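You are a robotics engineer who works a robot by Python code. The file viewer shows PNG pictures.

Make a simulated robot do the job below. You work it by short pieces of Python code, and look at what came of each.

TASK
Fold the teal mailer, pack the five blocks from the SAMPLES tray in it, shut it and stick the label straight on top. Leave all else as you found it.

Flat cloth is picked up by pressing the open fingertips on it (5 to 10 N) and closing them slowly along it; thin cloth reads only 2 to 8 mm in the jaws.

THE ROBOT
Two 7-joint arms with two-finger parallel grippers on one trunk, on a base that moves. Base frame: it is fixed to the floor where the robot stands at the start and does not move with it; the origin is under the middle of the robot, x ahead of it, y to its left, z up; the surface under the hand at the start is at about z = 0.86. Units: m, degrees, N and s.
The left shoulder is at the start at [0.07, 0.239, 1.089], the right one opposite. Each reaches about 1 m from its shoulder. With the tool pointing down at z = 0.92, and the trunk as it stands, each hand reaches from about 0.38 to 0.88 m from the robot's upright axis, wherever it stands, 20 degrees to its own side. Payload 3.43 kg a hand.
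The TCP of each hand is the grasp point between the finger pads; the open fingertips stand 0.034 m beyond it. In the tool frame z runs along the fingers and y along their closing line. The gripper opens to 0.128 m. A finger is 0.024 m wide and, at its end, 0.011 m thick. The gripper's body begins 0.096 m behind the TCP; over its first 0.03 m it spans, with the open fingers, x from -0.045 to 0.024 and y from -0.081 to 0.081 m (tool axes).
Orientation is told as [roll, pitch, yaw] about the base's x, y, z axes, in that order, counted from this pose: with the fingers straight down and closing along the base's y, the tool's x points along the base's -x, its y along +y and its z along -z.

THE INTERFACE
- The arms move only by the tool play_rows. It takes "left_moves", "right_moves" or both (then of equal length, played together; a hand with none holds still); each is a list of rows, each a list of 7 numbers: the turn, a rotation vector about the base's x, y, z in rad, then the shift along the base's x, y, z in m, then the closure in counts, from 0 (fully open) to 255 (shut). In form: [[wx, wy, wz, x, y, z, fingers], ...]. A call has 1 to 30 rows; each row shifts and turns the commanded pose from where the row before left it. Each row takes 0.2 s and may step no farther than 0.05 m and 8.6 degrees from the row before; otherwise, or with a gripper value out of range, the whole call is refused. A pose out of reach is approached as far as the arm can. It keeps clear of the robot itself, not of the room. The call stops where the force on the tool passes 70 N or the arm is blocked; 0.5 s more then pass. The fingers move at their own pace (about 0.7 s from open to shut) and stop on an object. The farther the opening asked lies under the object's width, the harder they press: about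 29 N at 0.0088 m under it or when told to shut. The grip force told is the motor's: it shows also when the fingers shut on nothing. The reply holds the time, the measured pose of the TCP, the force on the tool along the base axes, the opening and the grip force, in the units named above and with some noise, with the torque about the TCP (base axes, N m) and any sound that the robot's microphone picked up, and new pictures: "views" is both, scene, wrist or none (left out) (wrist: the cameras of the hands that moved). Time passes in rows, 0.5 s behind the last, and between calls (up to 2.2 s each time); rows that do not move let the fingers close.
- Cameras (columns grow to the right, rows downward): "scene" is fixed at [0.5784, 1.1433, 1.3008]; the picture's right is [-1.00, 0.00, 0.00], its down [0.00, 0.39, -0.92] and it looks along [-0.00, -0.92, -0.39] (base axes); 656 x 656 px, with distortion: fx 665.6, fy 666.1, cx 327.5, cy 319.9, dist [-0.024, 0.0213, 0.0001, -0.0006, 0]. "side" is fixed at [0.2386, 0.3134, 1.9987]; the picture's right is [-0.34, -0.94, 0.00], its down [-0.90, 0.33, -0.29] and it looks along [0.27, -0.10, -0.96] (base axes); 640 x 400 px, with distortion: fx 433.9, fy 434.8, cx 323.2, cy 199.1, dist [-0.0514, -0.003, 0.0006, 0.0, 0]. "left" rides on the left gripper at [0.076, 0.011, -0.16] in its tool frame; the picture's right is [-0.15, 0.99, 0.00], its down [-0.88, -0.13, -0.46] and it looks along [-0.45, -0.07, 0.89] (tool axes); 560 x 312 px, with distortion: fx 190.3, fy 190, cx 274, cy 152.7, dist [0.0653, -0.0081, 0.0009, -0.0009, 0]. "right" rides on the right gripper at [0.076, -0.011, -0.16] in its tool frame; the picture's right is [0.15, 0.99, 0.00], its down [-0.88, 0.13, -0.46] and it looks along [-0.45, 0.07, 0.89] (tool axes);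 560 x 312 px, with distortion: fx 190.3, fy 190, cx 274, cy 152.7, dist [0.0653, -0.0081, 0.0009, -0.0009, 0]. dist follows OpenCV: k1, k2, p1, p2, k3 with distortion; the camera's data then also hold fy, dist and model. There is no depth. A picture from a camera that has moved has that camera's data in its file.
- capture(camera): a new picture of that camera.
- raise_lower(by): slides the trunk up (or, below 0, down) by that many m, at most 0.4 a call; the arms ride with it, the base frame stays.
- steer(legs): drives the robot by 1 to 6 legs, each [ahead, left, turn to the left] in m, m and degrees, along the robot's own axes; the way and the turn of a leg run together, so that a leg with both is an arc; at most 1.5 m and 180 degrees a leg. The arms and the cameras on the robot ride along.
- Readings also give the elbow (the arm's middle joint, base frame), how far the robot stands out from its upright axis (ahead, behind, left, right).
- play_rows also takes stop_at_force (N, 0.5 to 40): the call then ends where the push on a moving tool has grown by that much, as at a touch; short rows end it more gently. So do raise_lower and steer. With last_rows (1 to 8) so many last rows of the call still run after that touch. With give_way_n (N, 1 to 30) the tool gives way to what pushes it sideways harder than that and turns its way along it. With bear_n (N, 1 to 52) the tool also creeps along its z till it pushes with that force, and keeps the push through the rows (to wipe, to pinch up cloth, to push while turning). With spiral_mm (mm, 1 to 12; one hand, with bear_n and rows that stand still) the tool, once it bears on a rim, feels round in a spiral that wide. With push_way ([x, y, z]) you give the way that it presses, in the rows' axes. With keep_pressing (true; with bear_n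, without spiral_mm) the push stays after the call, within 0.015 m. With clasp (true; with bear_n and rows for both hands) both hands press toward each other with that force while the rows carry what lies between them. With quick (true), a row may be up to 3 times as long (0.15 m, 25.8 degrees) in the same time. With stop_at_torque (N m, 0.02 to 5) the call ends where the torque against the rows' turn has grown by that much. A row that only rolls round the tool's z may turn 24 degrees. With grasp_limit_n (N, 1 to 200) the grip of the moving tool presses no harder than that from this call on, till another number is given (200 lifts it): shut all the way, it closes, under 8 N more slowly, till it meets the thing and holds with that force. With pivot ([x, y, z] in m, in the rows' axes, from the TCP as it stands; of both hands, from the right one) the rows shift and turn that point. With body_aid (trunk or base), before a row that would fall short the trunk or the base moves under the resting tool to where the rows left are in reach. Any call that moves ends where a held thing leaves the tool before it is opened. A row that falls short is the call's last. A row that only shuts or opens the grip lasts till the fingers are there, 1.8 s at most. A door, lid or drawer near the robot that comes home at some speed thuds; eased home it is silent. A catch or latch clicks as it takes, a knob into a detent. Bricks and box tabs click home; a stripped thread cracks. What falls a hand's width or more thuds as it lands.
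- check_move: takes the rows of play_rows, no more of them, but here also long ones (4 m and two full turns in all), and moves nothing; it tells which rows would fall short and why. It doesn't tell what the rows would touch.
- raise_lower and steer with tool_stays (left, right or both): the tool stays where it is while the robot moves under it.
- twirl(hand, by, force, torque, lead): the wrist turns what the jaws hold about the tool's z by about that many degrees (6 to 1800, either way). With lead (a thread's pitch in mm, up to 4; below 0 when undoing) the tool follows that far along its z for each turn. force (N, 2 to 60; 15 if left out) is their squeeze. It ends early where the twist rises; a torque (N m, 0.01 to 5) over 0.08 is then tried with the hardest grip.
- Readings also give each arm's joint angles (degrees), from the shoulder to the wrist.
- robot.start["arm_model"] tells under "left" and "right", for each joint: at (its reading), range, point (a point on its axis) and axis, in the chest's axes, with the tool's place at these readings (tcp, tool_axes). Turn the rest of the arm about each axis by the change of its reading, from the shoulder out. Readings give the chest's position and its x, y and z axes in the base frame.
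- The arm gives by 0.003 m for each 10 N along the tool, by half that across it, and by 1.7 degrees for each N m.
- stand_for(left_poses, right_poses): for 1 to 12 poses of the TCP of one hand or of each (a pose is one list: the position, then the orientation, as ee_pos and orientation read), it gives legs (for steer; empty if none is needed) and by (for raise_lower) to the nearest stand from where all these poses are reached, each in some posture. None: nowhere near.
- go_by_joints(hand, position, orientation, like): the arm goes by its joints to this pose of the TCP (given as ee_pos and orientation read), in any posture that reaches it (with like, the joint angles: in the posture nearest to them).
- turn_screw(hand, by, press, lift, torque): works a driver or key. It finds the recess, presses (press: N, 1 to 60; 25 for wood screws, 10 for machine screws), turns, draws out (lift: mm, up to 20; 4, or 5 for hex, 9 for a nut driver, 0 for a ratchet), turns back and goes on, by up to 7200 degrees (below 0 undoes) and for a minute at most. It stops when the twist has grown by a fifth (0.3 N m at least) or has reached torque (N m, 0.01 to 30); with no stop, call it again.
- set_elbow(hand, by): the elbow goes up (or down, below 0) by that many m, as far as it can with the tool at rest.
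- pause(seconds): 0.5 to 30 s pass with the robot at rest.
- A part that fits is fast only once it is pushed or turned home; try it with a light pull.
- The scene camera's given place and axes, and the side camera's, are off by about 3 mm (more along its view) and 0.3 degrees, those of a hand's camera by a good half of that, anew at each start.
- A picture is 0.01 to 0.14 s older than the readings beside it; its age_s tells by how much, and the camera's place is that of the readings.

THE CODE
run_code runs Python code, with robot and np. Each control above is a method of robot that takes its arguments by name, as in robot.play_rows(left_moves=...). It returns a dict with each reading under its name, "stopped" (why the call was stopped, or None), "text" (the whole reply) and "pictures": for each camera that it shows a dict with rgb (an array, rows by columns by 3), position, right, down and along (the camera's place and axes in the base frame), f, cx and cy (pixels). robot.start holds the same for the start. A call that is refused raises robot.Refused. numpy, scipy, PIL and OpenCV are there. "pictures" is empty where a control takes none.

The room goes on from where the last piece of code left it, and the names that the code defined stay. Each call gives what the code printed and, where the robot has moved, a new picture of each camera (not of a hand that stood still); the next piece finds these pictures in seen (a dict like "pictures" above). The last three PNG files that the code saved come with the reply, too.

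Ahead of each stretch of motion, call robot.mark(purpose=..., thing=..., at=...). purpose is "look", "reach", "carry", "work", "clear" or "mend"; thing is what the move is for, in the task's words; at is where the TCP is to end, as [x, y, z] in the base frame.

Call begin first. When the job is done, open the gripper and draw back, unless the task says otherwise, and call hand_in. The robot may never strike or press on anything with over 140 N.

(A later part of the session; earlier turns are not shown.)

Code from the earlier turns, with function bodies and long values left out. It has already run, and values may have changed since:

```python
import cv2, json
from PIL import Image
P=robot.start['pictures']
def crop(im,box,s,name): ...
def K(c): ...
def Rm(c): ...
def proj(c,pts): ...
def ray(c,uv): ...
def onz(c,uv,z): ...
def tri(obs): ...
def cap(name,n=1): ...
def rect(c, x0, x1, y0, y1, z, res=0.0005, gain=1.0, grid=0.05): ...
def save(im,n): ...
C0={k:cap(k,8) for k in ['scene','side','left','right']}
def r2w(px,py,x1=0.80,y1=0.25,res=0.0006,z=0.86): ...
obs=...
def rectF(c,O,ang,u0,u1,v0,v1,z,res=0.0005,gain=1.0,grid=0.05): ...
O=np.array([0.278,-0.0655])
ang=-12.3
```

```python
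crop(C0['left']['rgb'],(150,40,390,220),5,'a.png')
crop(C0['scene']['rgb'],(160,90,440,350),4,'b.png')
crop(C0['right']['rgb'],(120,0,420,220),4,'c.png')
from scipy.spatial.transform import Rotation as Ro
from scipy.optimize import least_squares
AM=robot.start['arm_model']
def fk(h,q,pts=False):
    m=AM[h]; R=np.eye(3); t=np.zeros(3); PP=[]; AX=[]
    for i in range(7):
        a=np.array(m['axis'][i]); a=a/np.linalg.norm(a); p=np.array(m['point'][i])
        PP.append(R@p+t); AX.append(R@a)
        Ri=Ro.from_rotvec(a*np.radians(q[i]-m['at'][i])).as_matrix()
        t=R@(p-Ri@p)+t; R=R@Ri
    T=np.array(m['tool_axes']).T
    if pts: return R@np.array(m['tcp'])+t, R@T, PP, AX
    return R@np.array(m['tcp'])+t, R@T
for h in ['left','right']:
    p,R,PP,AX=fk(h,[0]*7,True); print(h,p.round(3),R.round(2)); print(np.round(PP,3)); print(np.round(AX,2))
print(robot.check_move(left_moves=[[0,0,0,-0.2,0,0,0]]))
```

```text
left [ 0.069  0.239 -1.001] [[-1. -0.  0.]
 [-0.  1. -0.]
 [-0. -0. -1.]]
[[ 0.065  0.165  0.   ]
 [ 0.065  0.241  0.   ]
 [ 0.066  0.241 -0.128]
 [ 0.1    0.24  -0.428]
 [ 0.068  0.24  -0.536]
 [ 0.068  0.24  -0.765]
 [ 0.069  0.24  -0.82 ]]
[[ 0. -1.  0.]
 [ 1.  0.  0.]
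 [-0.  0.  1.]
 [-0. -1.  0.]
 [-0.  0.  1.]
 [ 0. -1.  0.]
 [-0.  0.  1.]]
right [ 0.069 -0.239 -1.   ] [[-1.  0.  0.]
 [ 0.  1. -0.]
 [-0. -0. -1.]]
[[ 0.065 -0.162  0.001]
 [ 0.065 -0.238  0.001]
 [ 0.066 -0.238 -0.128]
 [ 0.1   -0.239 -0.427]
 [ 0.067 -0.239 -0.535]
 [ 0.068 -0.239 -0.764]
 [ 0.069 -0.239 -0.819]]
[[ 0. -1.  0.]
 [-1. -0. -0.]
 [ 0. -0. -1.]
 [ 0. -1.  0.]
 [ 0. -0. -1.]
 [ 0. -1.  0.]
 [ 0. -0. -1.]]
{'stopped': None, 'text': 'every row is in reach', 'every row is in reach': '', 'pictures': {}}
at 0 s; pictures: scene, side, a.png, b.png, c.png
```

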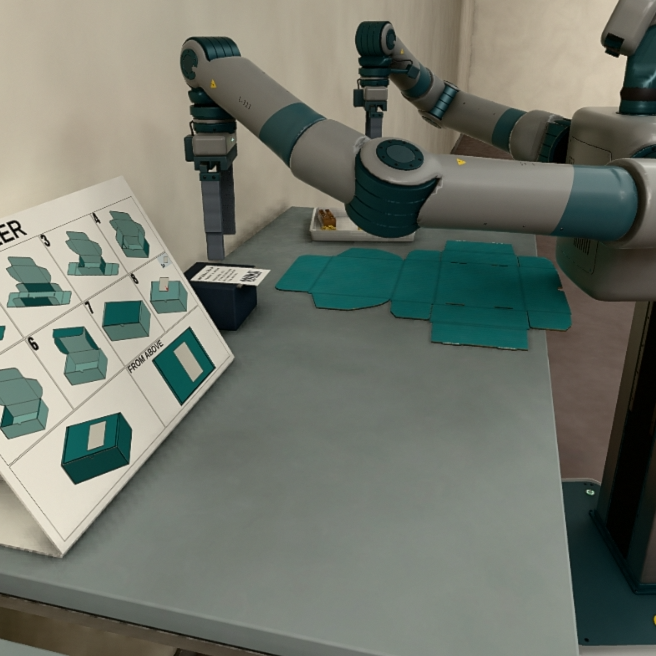

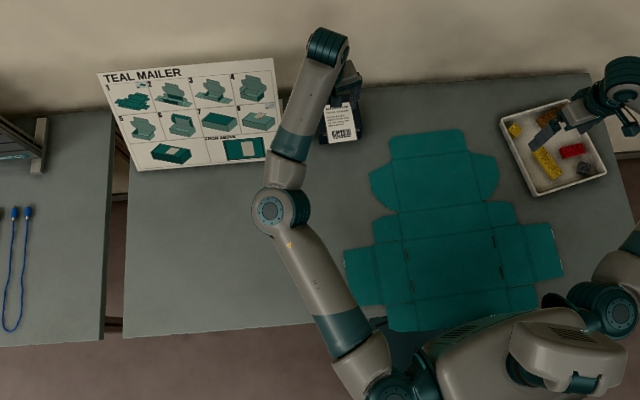

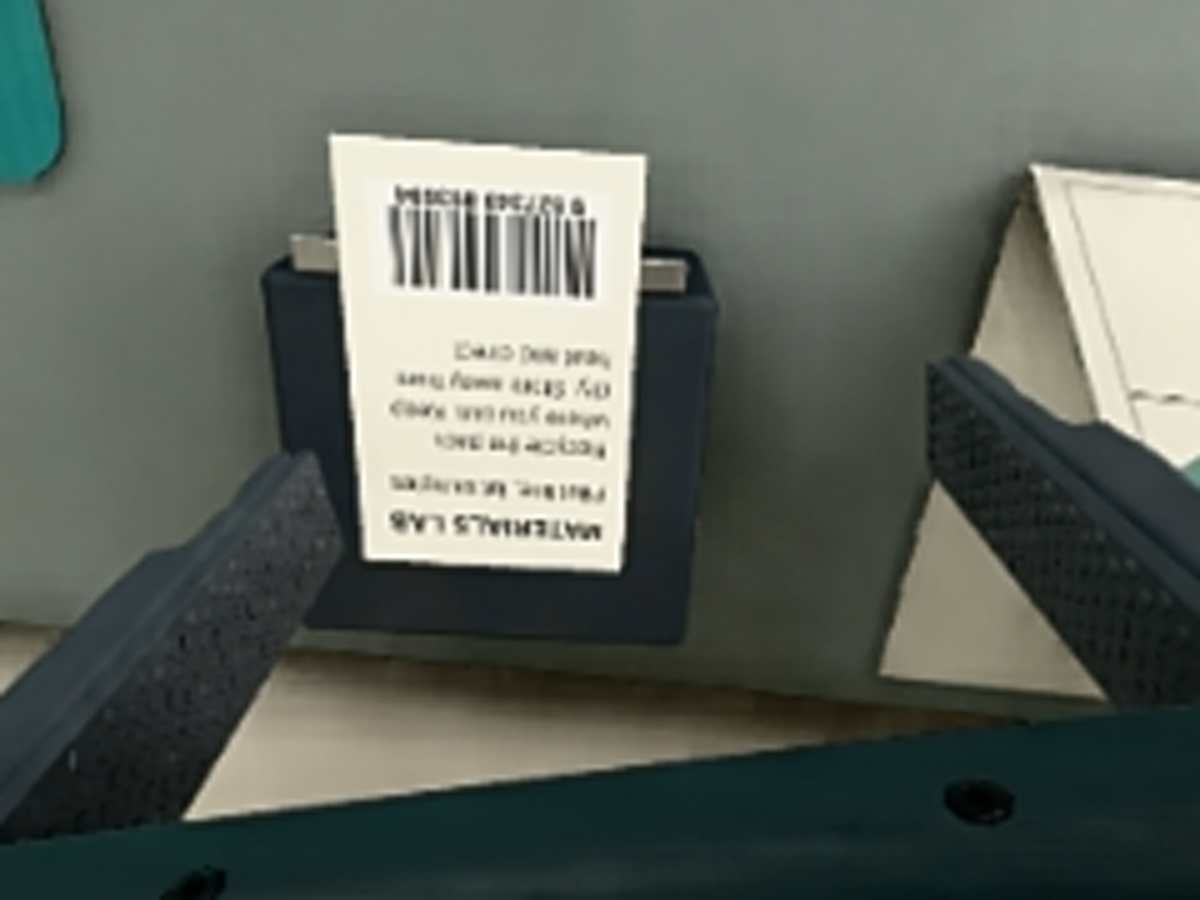

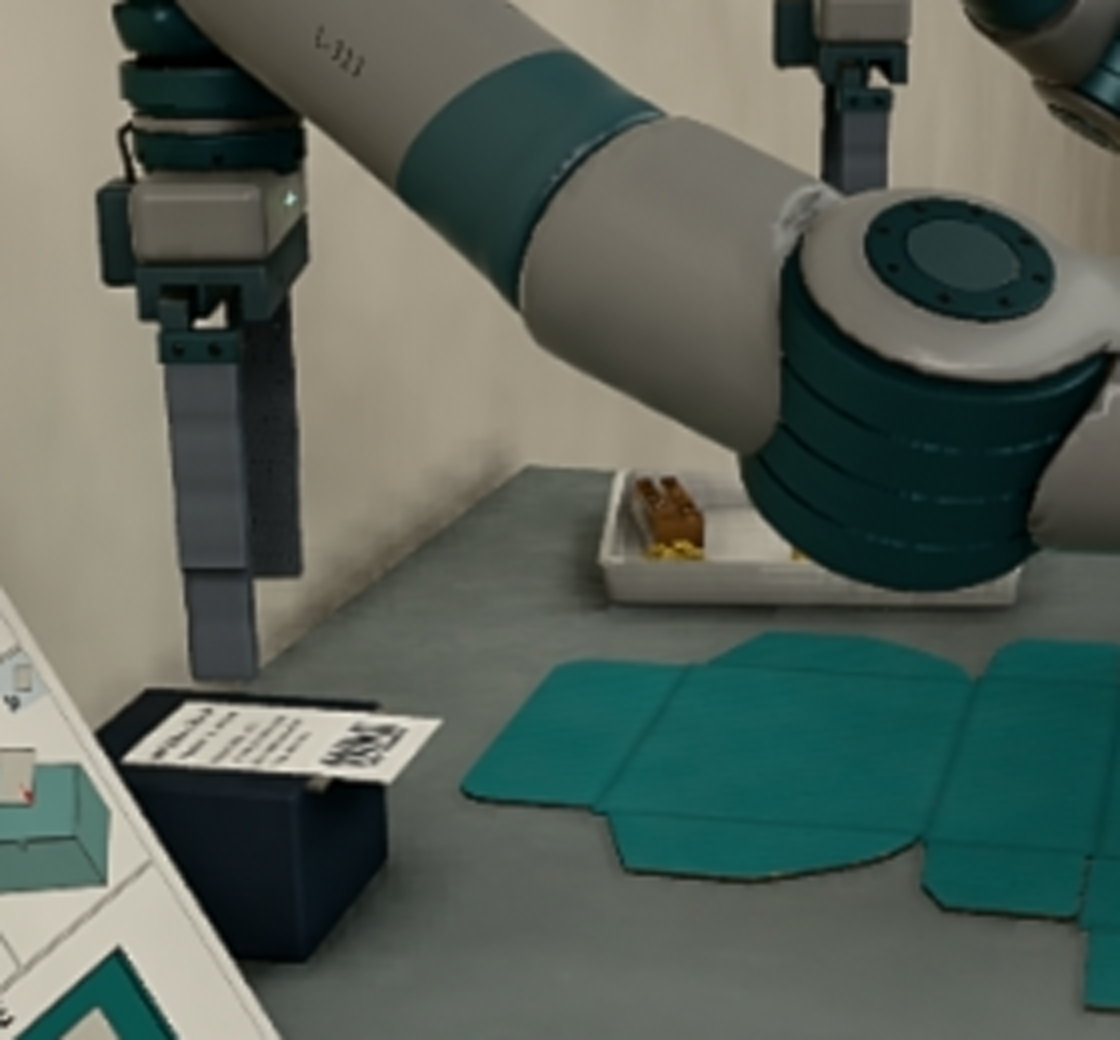

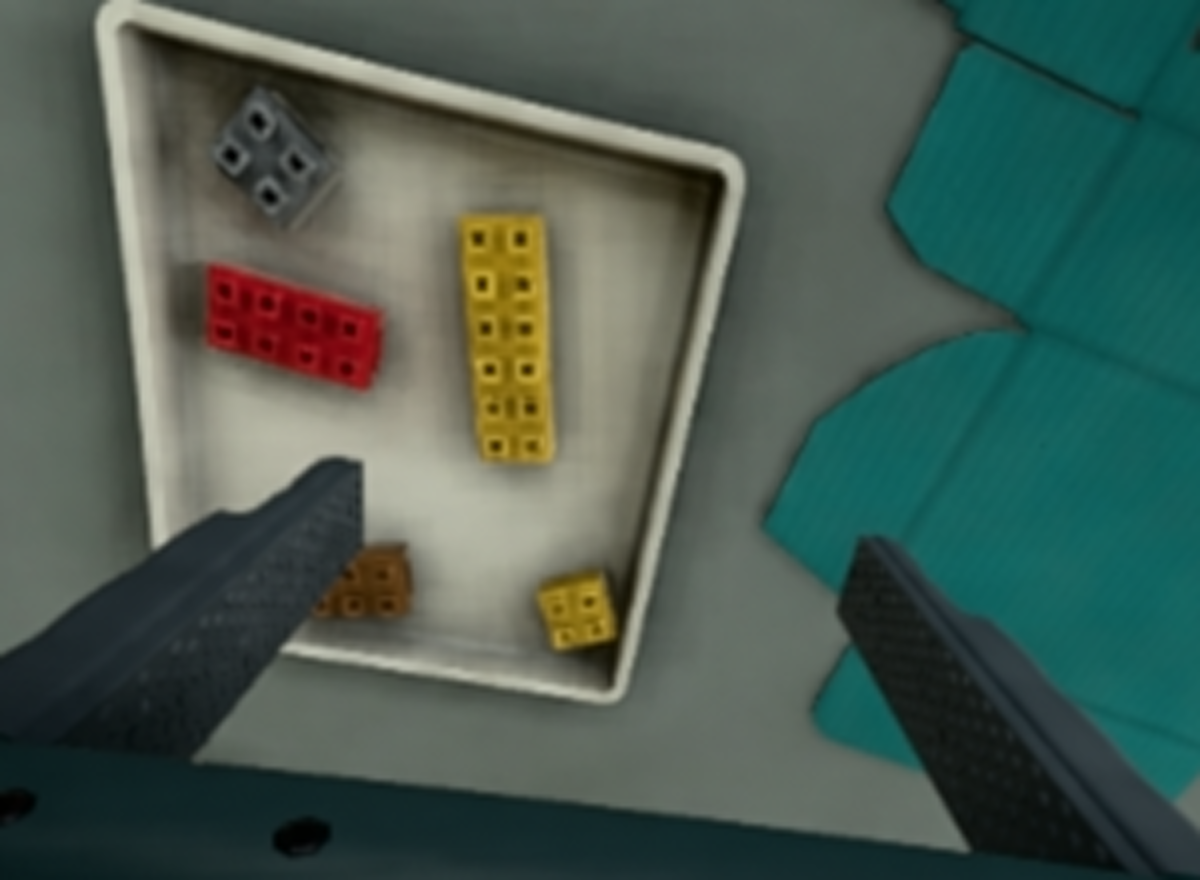

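```python
R0=np.diag([-1.,1,-1])
def ori2R(o): return Ro.from_euler('xyz',o,degrees=True).as_matrix()@R0
def R2ori(R): return Ro.from_matrix(R@R0.T).as_euler('xyz',degrees=True)
S=robot.start
def planeview(c,P0,A,B,a0,a1,b0,b1,res,gain=1.5,grid=0.01):
    aa=np.arange(a0,a1,res); bb=np.arange(b0,b1,res)
    Bm,Am=np.meshgrid(bb,aa,indexing='ij')
    pts=P0+Am.ravel()[:,None]*A+Bm.ravel()[:,None]*B
    uv=proj(c,pts).reshape(Am.shape+(2,)).astype(np.float32)
    src=c.get('fl',c['rgb']).astype(np.float32)
    im=np.ascontiguousarray(np.clip(cv2.remap(src,uv[...,0],uv[...,1],cv2.INTER_CUBIC)*gain,0,255).astype(np.uint8))
    if grid:
        for a in np.arange(np.ceil(a0/grid)*grid,a1,grid):
            ca=int(round((a-a0)/res)); cv2.putText(im,'%d'%round(a*1000),(ca-10,12),0,0.4,(255,255,0),1)
            for b in np.arange(np.ceil(b0/grid)*grid,b1,grid):
                cv2.drawMarker(im,(ca,int(round((b-b0)/res))),(255,255,0),cv2.MARKER_CROSS,5,1)
        for b in np.arange(np.ceil(b0/grid)*grid,b1,grid):
            cv2.putText(im,'%d'%round(b*1000),(2,int(round((b-b0)/res))+4),0,0.4,(255,255,0),1)
    return im
for h,n in [('left','a.png'),('right','b.png')]:
    R=ori2R(S[h+'_orientation']); p=np.array(S[h+'_ee_pos'])
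    save(planeview(C0[h],p+0.012*R[:,0],R[:,1],R[:,2],-0.11,0.11,-0.10,0.05,0.00018,2.0),n)
h='left';R=ori2R(S[h+'_orientation']); p=np.array(S[h+'_ee_pos'])
save(planeview(C0['scene'],p+0.075*R[:,1],R[:,0],R[:,2],-0.10,0.10,-0.28,0.05,0.0003,1.5,0.02),'c.png')
```

```text
at 0 s; pictures: a.png, b.png, c.png
```

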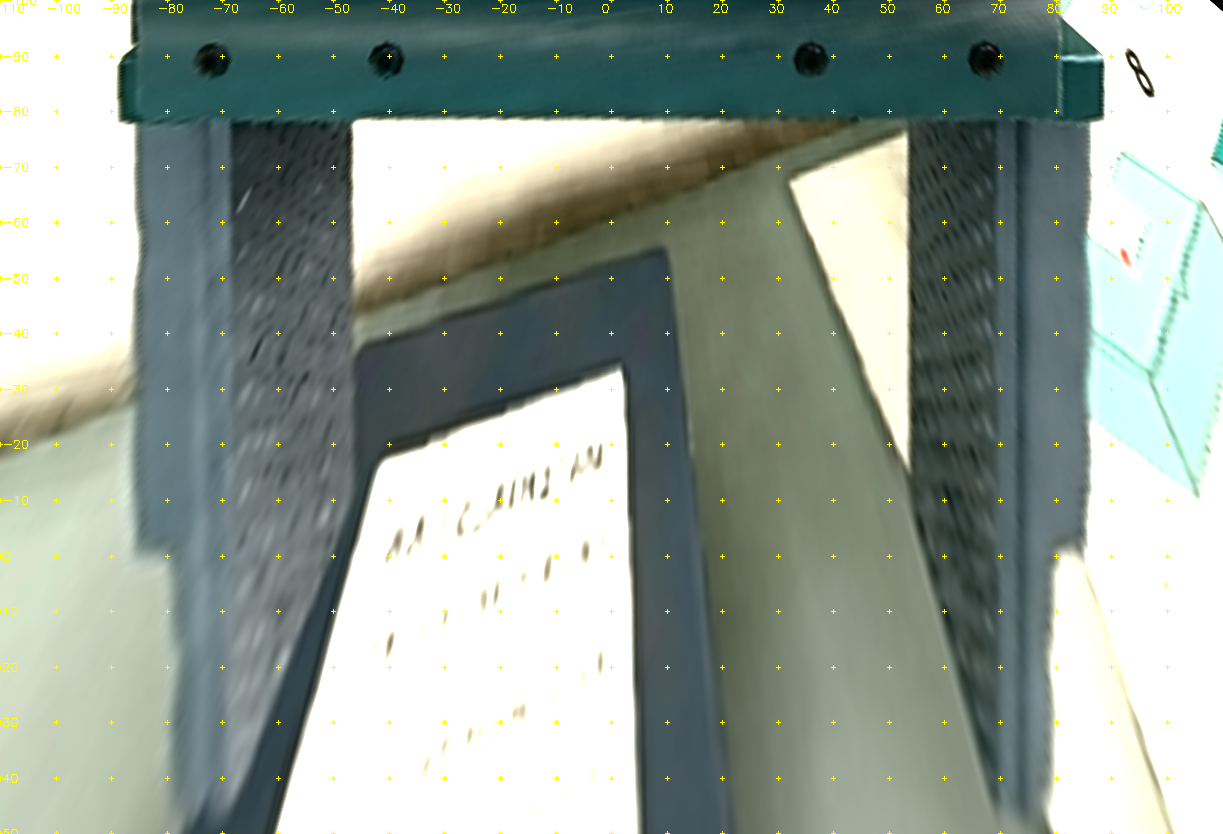

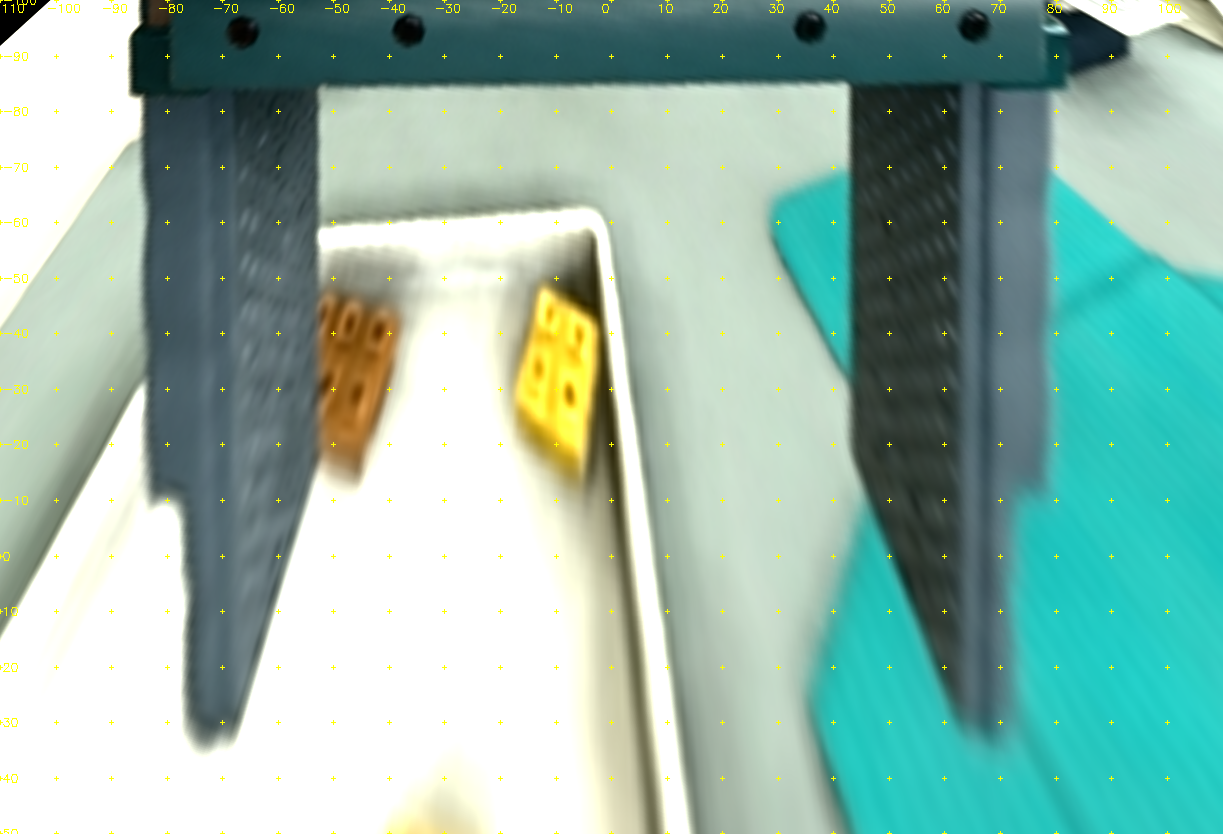

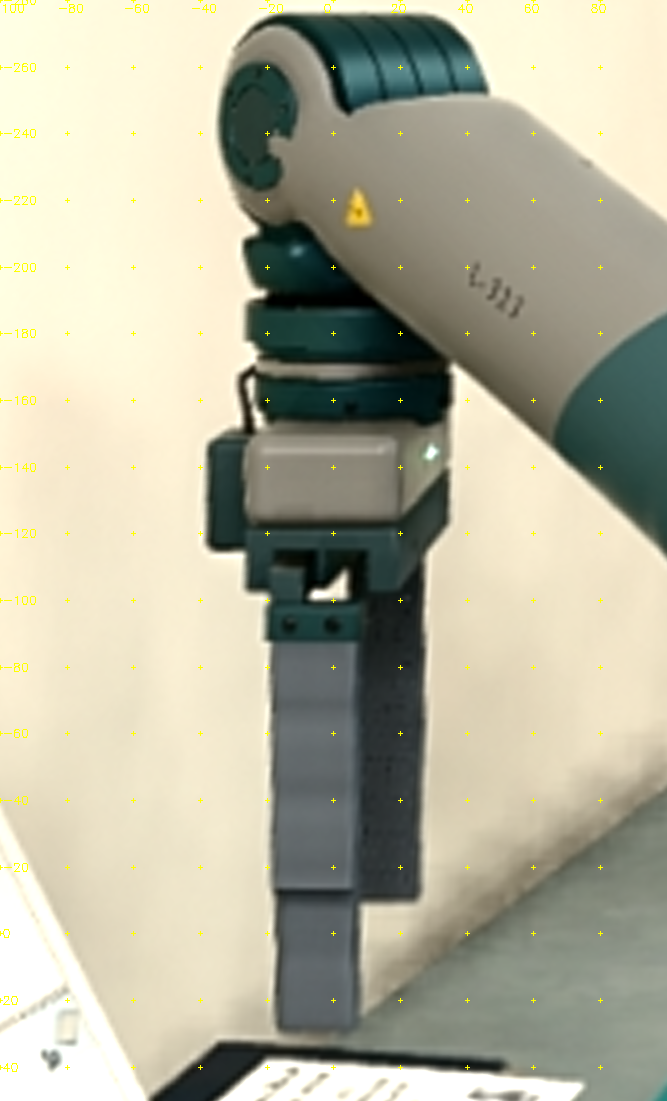

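```python
ZT=0.8625   # table guess
BO=np.array([0.2785,-0.0650,ZT]); BA=-12.2
def BR(): return Ro.from_euler('z',BA,degrees=True).as_matrix()
def b2w(p): return BO+np.asarray(p,float)@BR().T
def w2b(p): return (np.asarray(p,float)-BO)@BR()
print('card bottom',w2b(onz(C0['scene'],[(62,556),(235,360)],0.866)).round(3))
p,r=tri([(C0['scene'],(122,176)),(C0['side'],(273,58))]); print('card top R',w2b(p).round(3),r)
p,r=tri([(C0['scene'],(235,360)),(C0['left'],(356.5,73))]); print('card bot R',w2b(p).round(3),r)
for n,(a,b) in {'lab near R':((270.5,269.5),(216,66.6)),'lab near L':((258,286),(279.4,71)),'lab far R':((206.5,265),(222.8,151.8)),'lab far L':((190,281),(274.4,154.2))}.items():
    p,r=tri([(C0['scene'],a),(C0['left'],b)]); print(n,w2b(p).round(4),np.round(r,4))
def unit(v): v=np.asarray(v,float); return v/np.linalg.norm(v)
def Rzy(z,y):
    z=unit(z); y=np.asarray(y,float); y=unit(y-z*(y@z)); return np.stack([np.cross(y,z),y,z],1)
def ik(h,p,R,q0,w=0.002):
    lo,hi=np.array(AM[h]['range']).T
    def f(q):
        pp,RR=fk(h,q)
        return np.r_[(pp-p),0.2*Ro.from_matrix(RR@R.T).as_rotvec(),w*np.radians(q-q0)]
    s=least_squares(f,np.clip(q0,lo+.01,hi-.01),bounds=(lo,hi))
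    return s.x,np.linalg.norm(s.fun[:6])
def earframe(phi,beta,s=1):
    f,b_=np.radians(phi),np.radians(beta)
    b=np.array([np.cos(f),0,np.sin(f)]); nw=np.array([-np.sin(f),0,np.cos(f)]); V=np.array([0,s,0.])
    a=np.cos(b_)*V+np.sin(b_)*nw; ne=-np.sin(b_)*V+np.cos(b_)*nw
    o=np.array([0.078,s*0.1215,0.0015])
    return o,a,b,ne
def earpose(phi,beta,gam,pa=0.07,pb=0.055,s=1):
    o,a,b,ne=earframe(phi,beta,s); g=np.radians(gam)
    return o+pa*a+pb*b, Rzy(-(np.cos(g)*a+np.sin(g)*b),-ne*s)
poses=[(np.array([-0.17,0.08,0.0]),Rzy([1,0,-1],[0,1,0])),(np.array([-0.07,0.08,0.08]),Rzy([1,0,-1],[0,1,0])),
(np.array([0,0.09,0.07]),Rzy([0,-0.5,-0.87],[0,1,0])),(np.array([0.11,0.135,0.04]),Rzy([0,-0.08,-1],[0,1,0]))]
for ph,be in [(0,60),(30,45),(60,25),(90,0),(120,0),(90,0),(90,45),(90,90),(90,120)]: poses.append(earpose(ph,be,40))
poses+= [(np.array([0.0,0.22,0.04]),Rzy([0,-0.08,-1],[0,1,0])),(np.array([0.0,0.17,0.07]),Rzy([0,-0.7,-0.7],[0,1,0])),(np.array([0.0,0.11,0.04]),Rzy([0,0,-1],[0,1,0]))]
for D,lift in [(0.50,0.2),(0.46,0.22)]:
    q=np.array(AM['left']['at']); print(D,lift)
    for p,R in poses:
        pc=p+np.array([D,0,ZT-1.0895-lift])
        q,e=ik('left',pc,R,q); _,_,PP,_=fk('left',q,True)
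        print(p.round(3),q.round(0),round(e,4),'elbow',(PP[3]-np.array([D,0,ZT-1.0895-lift])).round(2),'wr',(PP[5]-np.array([D,0,ZT-1.0895-lift])).round(2))
```

```text
card bottom [[0.376 0.829 0.003]
 [0.357 0.41  0.003]]
card top R [0.507 0.397 0.263] [np.float64(0.005360042819137296), np.float64(0.0053600428191371)]
card bot R [0.353 0.409 0.003] [np.float64(0.0037849381444392195), np.float64(0.003784938144439126)]
lab near R [0.3534 0.2124 0.08  ] [0.0048 0.0048]
lab near L [0.3526 0.2868 0.0762] [0.0044 0.0044]
lab far R [0.4685 0.212  0.0776] [0.0058 0.0058]
lab far L [0.4681 0.2882 0.0747] [0.0048 0.0048]
0.5 0.2
[-0.17  0.08  0.  ] [  22.   25.  -92.  142.  -26. -115.   80.] 0.0001 elbow [-0.28  0.4   0.06] wr [-0.34  0.08  0.17]
[-0.07  0.08  0.08] [  18.   17.  -60.  144.  -16. -115.   53.] 0.0001 elbow [-0.29  0.34  0.04] wr [-0.24  0.08  0.25]
[0.   0.09 0.07] [  25.   13.  -18.  117.   55. -115.   48.] 0.0 elbow [-0.23  0.33  0.06] wr [-0.    0.21  0.27]
[0.11  0.135 0.04 ] [  42.   17.  -37.   94.   44. -115.   44.] 0.0 elbow [-0.13  0.34  0.14] wr [0.11 0.15 0.28]
[0.133 0.156 0.062] [  66.   14.  -62.   36.   97. -115.   13.] 0.0002 elbow [-0.04  0.32  0.27] wr [0.28 0.25 0.22]
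[0.101 0.171 0.072] [ 52.  34. -50.  80.  95. -95.  11.] 0.0 elbow [-0.13  0.46  0.22] wr [0.17 0.3  0.26]
[0.08  0.185 0.064] [ 39.  42. -41.  95.  93. -78. -19.] 0.0 elbow [-0.2   0.51  0.19] wr [0.09 0.35 0.23]
[0.078 0.192 0.056] [ 34.  42. -36.  94.  96. -75. -63.] 0.0 elbow [-0.23  0.51  0.17] wr [0.08 0.37 0.21]
[0.051 0.192 0.049] [ 17.  47. -29. 110.  84. -53. -79.] 0.0 elbow [-0.32  0.54  0.15] wr [-0.03  0.37  0.18]
[0.078 0.192 0.056] [ 34.  42. -35.  94.  96. -76. -63.] 0.0 elbow [-0.23  0.51  0.17] wr [0.08 0.37 0.21]
[0.029 0.171 0.056] [  5.  27. -11. 128.  46. -74. -13.] 0.0001 elbow [-0.37  0.43  0.05] wr [-0.1   0.3   0.21]
[0.008 0.122 0.056] [ -4.  -5. -20. 135. -19. -84.  11.] 0.0 elbow [-0.43  0.19  0.  ] wr [-0.17  0.12  0.21]
[0.017 0.087 0.056] [ -1. -19. -28. 121. -55. -88.  35.] 0.0 elbow [-0.41  0.09  0.03] wr [-0.14 -0.    0.21]
[0.   0.22 0.04] [  16.  -23.   15.  122.  -29. -115.  -28.] 0.0618 elbow [-0.29  0.08  0.05] wr [-0.04  0.21  0.24]
[0.   0.17 0.07] [  18.   14.    3.  113.   68. -115.   33.] 0.0001 elbow [-0.28  0.35  0.04] wr [-0.    0.34  0.24]
[0.   0.11 0.04] [  44.   24.  -54.  114.   54. -115.   68.] 0.0001 elbow [-0.14  0.39  0.15] wr [-0.    0.11  0.28]
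0.46 0.22
[-0.17  0.08  0.  ] [  18.   26.  -97.  141.  -33. -115.   82.] 0.0001 elbow [-0.27  0.4   0.07] wr [-0.34  0.08  0.17]
[-0.07  0.08  0.08] [  15.   18.  -67.  144.  -23. -115.   57.] 0.008 elbow [-0.27  0.35  0.05] wr [-0.23  0.07  0.24]
[0.   0.09 0.07] [  18.   13.  -17.  123.   53. -115.   48.] 0.0 elbow [-0.23  0.33  0.06] wr [-0.    0.21  0.27]
[0.11  0.135 0.04 ] [  38.   19.  -37.  101.   44. -115.   47.] 0.0 elbow [-0.12  0.36  0.14] wr [0.11 0.15 0.28]
[0.133 0.156 0.062] [  58.   19.  -54.   52.   94. -115.   22.] 0.0001 elbow [-0.03  0.36  0.25] wr [0.28 0.25 0.22]
[0.101 0.171 0.072] [ 44.  34. -43.  89.  90. -96.  14.] 0.0 elbow [-0.12  0.46  0.2 ] wr [0.17 0.3  0.26]
[0.08  0.185 0.064] [ 31.  42. -34. 101.  89. -80. -18.] 0.0 elbow [-0.2   0.51  0.18] wr [0.09 0.35 0.23]
[0.078 0.192 0.056] [ 26.  42. -30. 100.  92. -76. -62.] 0.0 elbow [-0.23  0.51  0.16] wr [0.08 0.37 0.21]
[0.051 0.192 0.049] [  8.  45. -22. 115.  80. -55. -80.] 0.0 elbow [-0.32  0.53  0.14] wr [-0.03  0.37  0.18]
[0.078 0.192 0.056] [ 25.  41. -29. 100.  92. -77. -62.] 0.0 elbow [-0.23  0.51  0.16] wr [0.08 0.37 0.21]
[0.029 0.171 0.056] [ -3.  23.  -7. 131.  44. -75. -19.] 0.0 elbow [-0.38  0.4   0.05] wr [-0.1   0.3   0.21]
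[0.008 0.122 0.056] [-14. -13. -16. 138. -20. -76.   1.] 0.0001 elbow [-0.46  0.14  0.04] wr [-0.17  0.12  0.21]
[0.017 0.087 0.056] [-11. -23. -27. 124. -59. -79.  33.] 0.0 elbow [-0.44  0.06  0.06] wr [-0.14 -0.    0.21]
[0.   0.22 0.04] [   9.  -23.   13.  127.  -27. -115.  -28.] 0.058 elbow [-0.3   0.08  0.06] wr [-0.04  0.21  0.24]
[0.   0.17 0.07] [  11.   13.    5.  118.   67. -115.   32.] 0.0001 elbow [-0.28  0.34  0.05] wr [-0.    0.34  0.24]
[0.   0.11 0.04] [  39.   25.  -55.  119.   52. -115.   71.] 0.0001 elbow [-0.13  0.4   0.15] wr [-0.    0.11  0.28]
at 0 s; pictures: none, as the robot has not moved
```

```python
CMD={}; GR={'left':0,'right':0}; LAST=dict(S)
def meas(h,r=None):
    r=r or LAST
    return np.array(r[h+'_ee_pos']),ori2R(r[h+'_orientation'])
def sync(h=None):
    for k in ([h] if h else ['left','right']): CMD[k]=meas(k)
def show(r,hs=('left','right')):
    print('t',r['clock'],'stopped:',r['stopped'])
    for h in hs:
        p,R=meas(h,r); Rb=BR().T@R
        d=(p-CMD[h][0])@BR()*1000 if h in CMD else np.zeros(3)
        print(' ',h,'p',w2b(p).round(4),'z',Rb[:,2].round(3),'y',Rb[:,1].round(3),'dmm',d.round(1),'F',(np.array(r[h+'_ft_force'])@BR()).round(1),'M',(np.array(r[h+'_moment'])@BR()).round(2),'op',r[h+'_opening'],'gf',r[h+'_grasp_force'],'q',np.round(r[h+'_joint angles']).astype(int))
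    ex=[l for l in r['text'].split('\n') if not l.startswith(('left_','right_','clock','trunk','robot x','stands','chest'))]
    if ex: print('  ',ex)
def upd(r):
    global LAST
    LAST=r; return r
a=np.radians(BA); tgt=BO[:2]-0.49*np.array([np.cos(a),np.sin(a)])
x,y,hd=S['robot x, y, heading']; turn=BA-hd
d=tgt-np.array([x,y]); m=np.radians(hd+turn/2)
leg=[d[0]*np.cos(m)+d[1]*np.sin(m),-d[0]*np.sin(m)+d[1]*np.cos(m),turn]; print(tgt,leg)
robot.mark(purpose='reach',thing='teal mailer',at=b2w([0,-0.03,0.04]).tolist())
r=upd(robot.steer(legs=[[float(v) for v in leg]])); print(r['text'])
r=upd(robot.raise_lower(by=0.26,tool_stays='both')); print(r['text']); sync(); show(r)
```

```text
[-0.20043379  0.03854915] [np.float64(-0.2055827569627039), np.float64(0.022808523476858505), -12.299999999999999]
clock: 2.0
left_ee_pos: [0.5424, 0.0134, 1.0303]
left_orientation: [0.1, 0.0, -11.9]
left_ft_force: [-0.4, -0.1, -0.7]
left_moment: [0.01, -0.04, 0.02]
left_opening: 0.128
left_grasp_force: 0.1
left_joint angles: [93.5, 14.3, -63.2, 60.5, 78.5, -115.5, 44.3]
left_elbow: [0.3418, 0.2524, 1.1273]
right_ee_pos: [0.1714, -0.4279, 1.0602]
right_orientation: [0.0, 0.1, -11.8]
right_ft_force: [-0.7, 0.4, -0.4]
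right_moment: [0.01, 0.05, 0.01]
right_opening: 0.1281
right_grasp_force: 0.0
right_joint angles: [102.4, 65.2, -69.7, 116.4, -69.9, 115.2, -123.3]
right_elbow: [-0.067, -0.6142, 1.1441]
trunk travel left (down, up): [-0.569, 0.371]
robot x, y, heading: [-0.2042, 0.0437, -12.1]
stands out: [0.794, 0.299, 0.404, 0.697]
chest position: [-0.1998, 0.0417, 1.0877]
chest axes: [[0.9783, -0.2069, -0.0032], [0.207, 0.9783, 0.0012], [0.0029, -0.0019, 1.0]]
clock: 6.5
left_ee_pos: [0.5435, 0.0132, 1.0293]
left_orientation: [0.1, 0.1, -11.8]
left_ft_force: [-0.3, 0.7, 0.0]
left_moment: [-0.01, -0.02, -0.01]
left_opening: 0.128
left_grasp_force: 0.1
left_joint angles: [73.4, 17.7, -69.6, 66.7, 69.2, -97.1, 44.9]
left_elbow: [0.3298, 0.2765, 1.2382]
right_ee_pos: [0.1715, -0.4279, 1.0597]
right_orientation: [0.0, 0.2, -11.8]
right_ft_force: [-0.3, -0.2, 0.1]
right_moment: [0.04, -0.01, 0.01]
right_opening: 0.1281
right_grasp_force: 0.1
right_joint angles: [77.1, 71.2, -82.9, 125.1, -96.4, 88.0, -126.2]
right_elbow: [-0.1042, -0.6264, 1.3108]
trunk travel left (down, up): [-0.829, 0.111]
robot x, y, heading: [-0.2041, 0.0437, -12.1]
stands out: [0.793, 0.299, 0.425, 0.711]
chest position: [-0.1981, 0.0404, 1.3472]
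chest axes: [[0.9784, -0.2066, -0.0041], [0.2066, 0.9784, 0.0013], [0.0037, -0.0021, 1.0]]
t 6.5 stopped: None
  left p [0.2425 0.1324 0.1668] z [-0.002  0.002 -1.   ] y [-0.007  1.     0.002] dmm [0. 0. 0.] F [-0.4  0.6  0. ] M [-0.01 -0.02 -0.01] op 0.128 gf 0.1 q [ 73  18 -70  67  69 -97  45]
  right p [-0.0279 -0.3773  0.1972] z [-0.003 -0.    -1.   ] y [-0.007  1.     0.   ] dmm [0. 0. 0.] F [-0.3 -0.3  0.1] M [ 0.04 -0.    0.01] op 0.1281 gf 0.1 q [  77   71  -83  125  -96   88 -126]
at 6 s; pictures: scene, right, left, side
```

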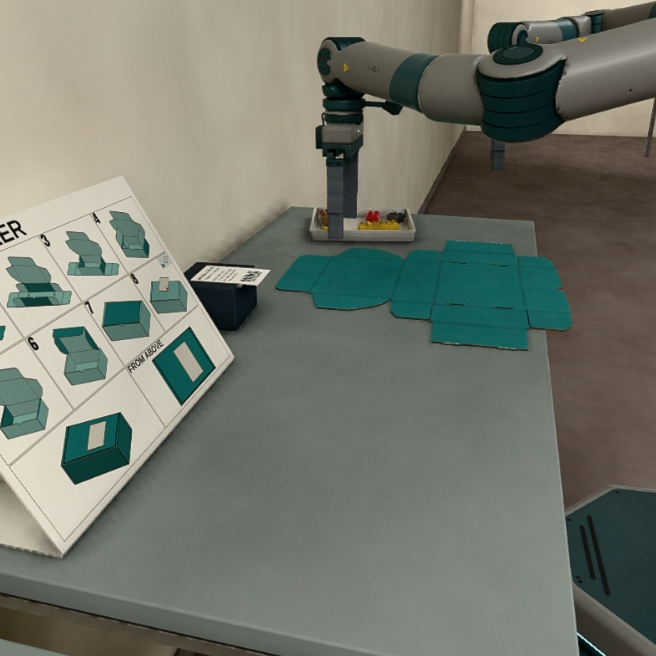

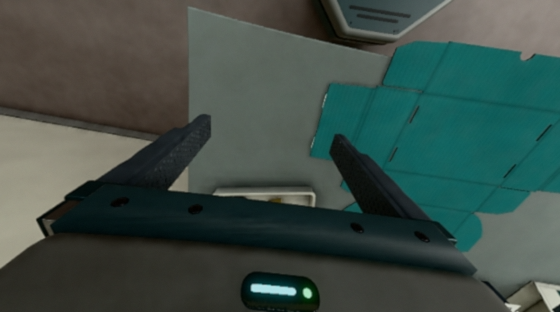

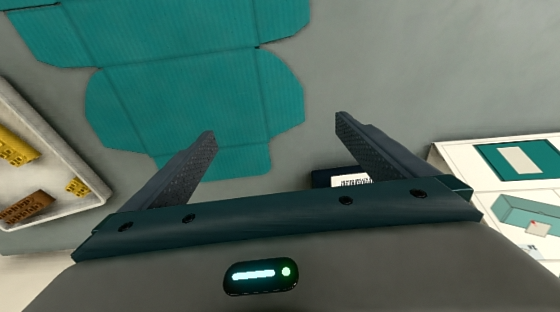

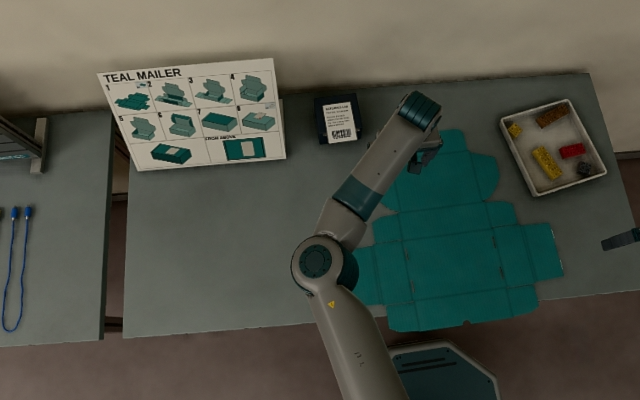

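```python
C1={k:cap(k,6) for k in ['scene','side','left','right']}
def rb(c,u0,u1,v0,v1,z,res=0.0005,gain=1.5,grid=0.05): return rectF(c,BO[:2],BA,u0,u1,v0,v1,ZT+z,res,gain,grid)
save(rb(C1['left'],-0.2,0.42,-0.32,0.32,0.003),'a.png')
save(rb(C1['right'],-0.2,0.42,-0.32,0.32,0.003),'b.png')
save(rb(C1['side'],-0.2,0.46,-0.6,0.1,0.003,0.0006,2.0),'c.png')
```

```text
at 6 s; pictures: a.png, b.png, c.png
```

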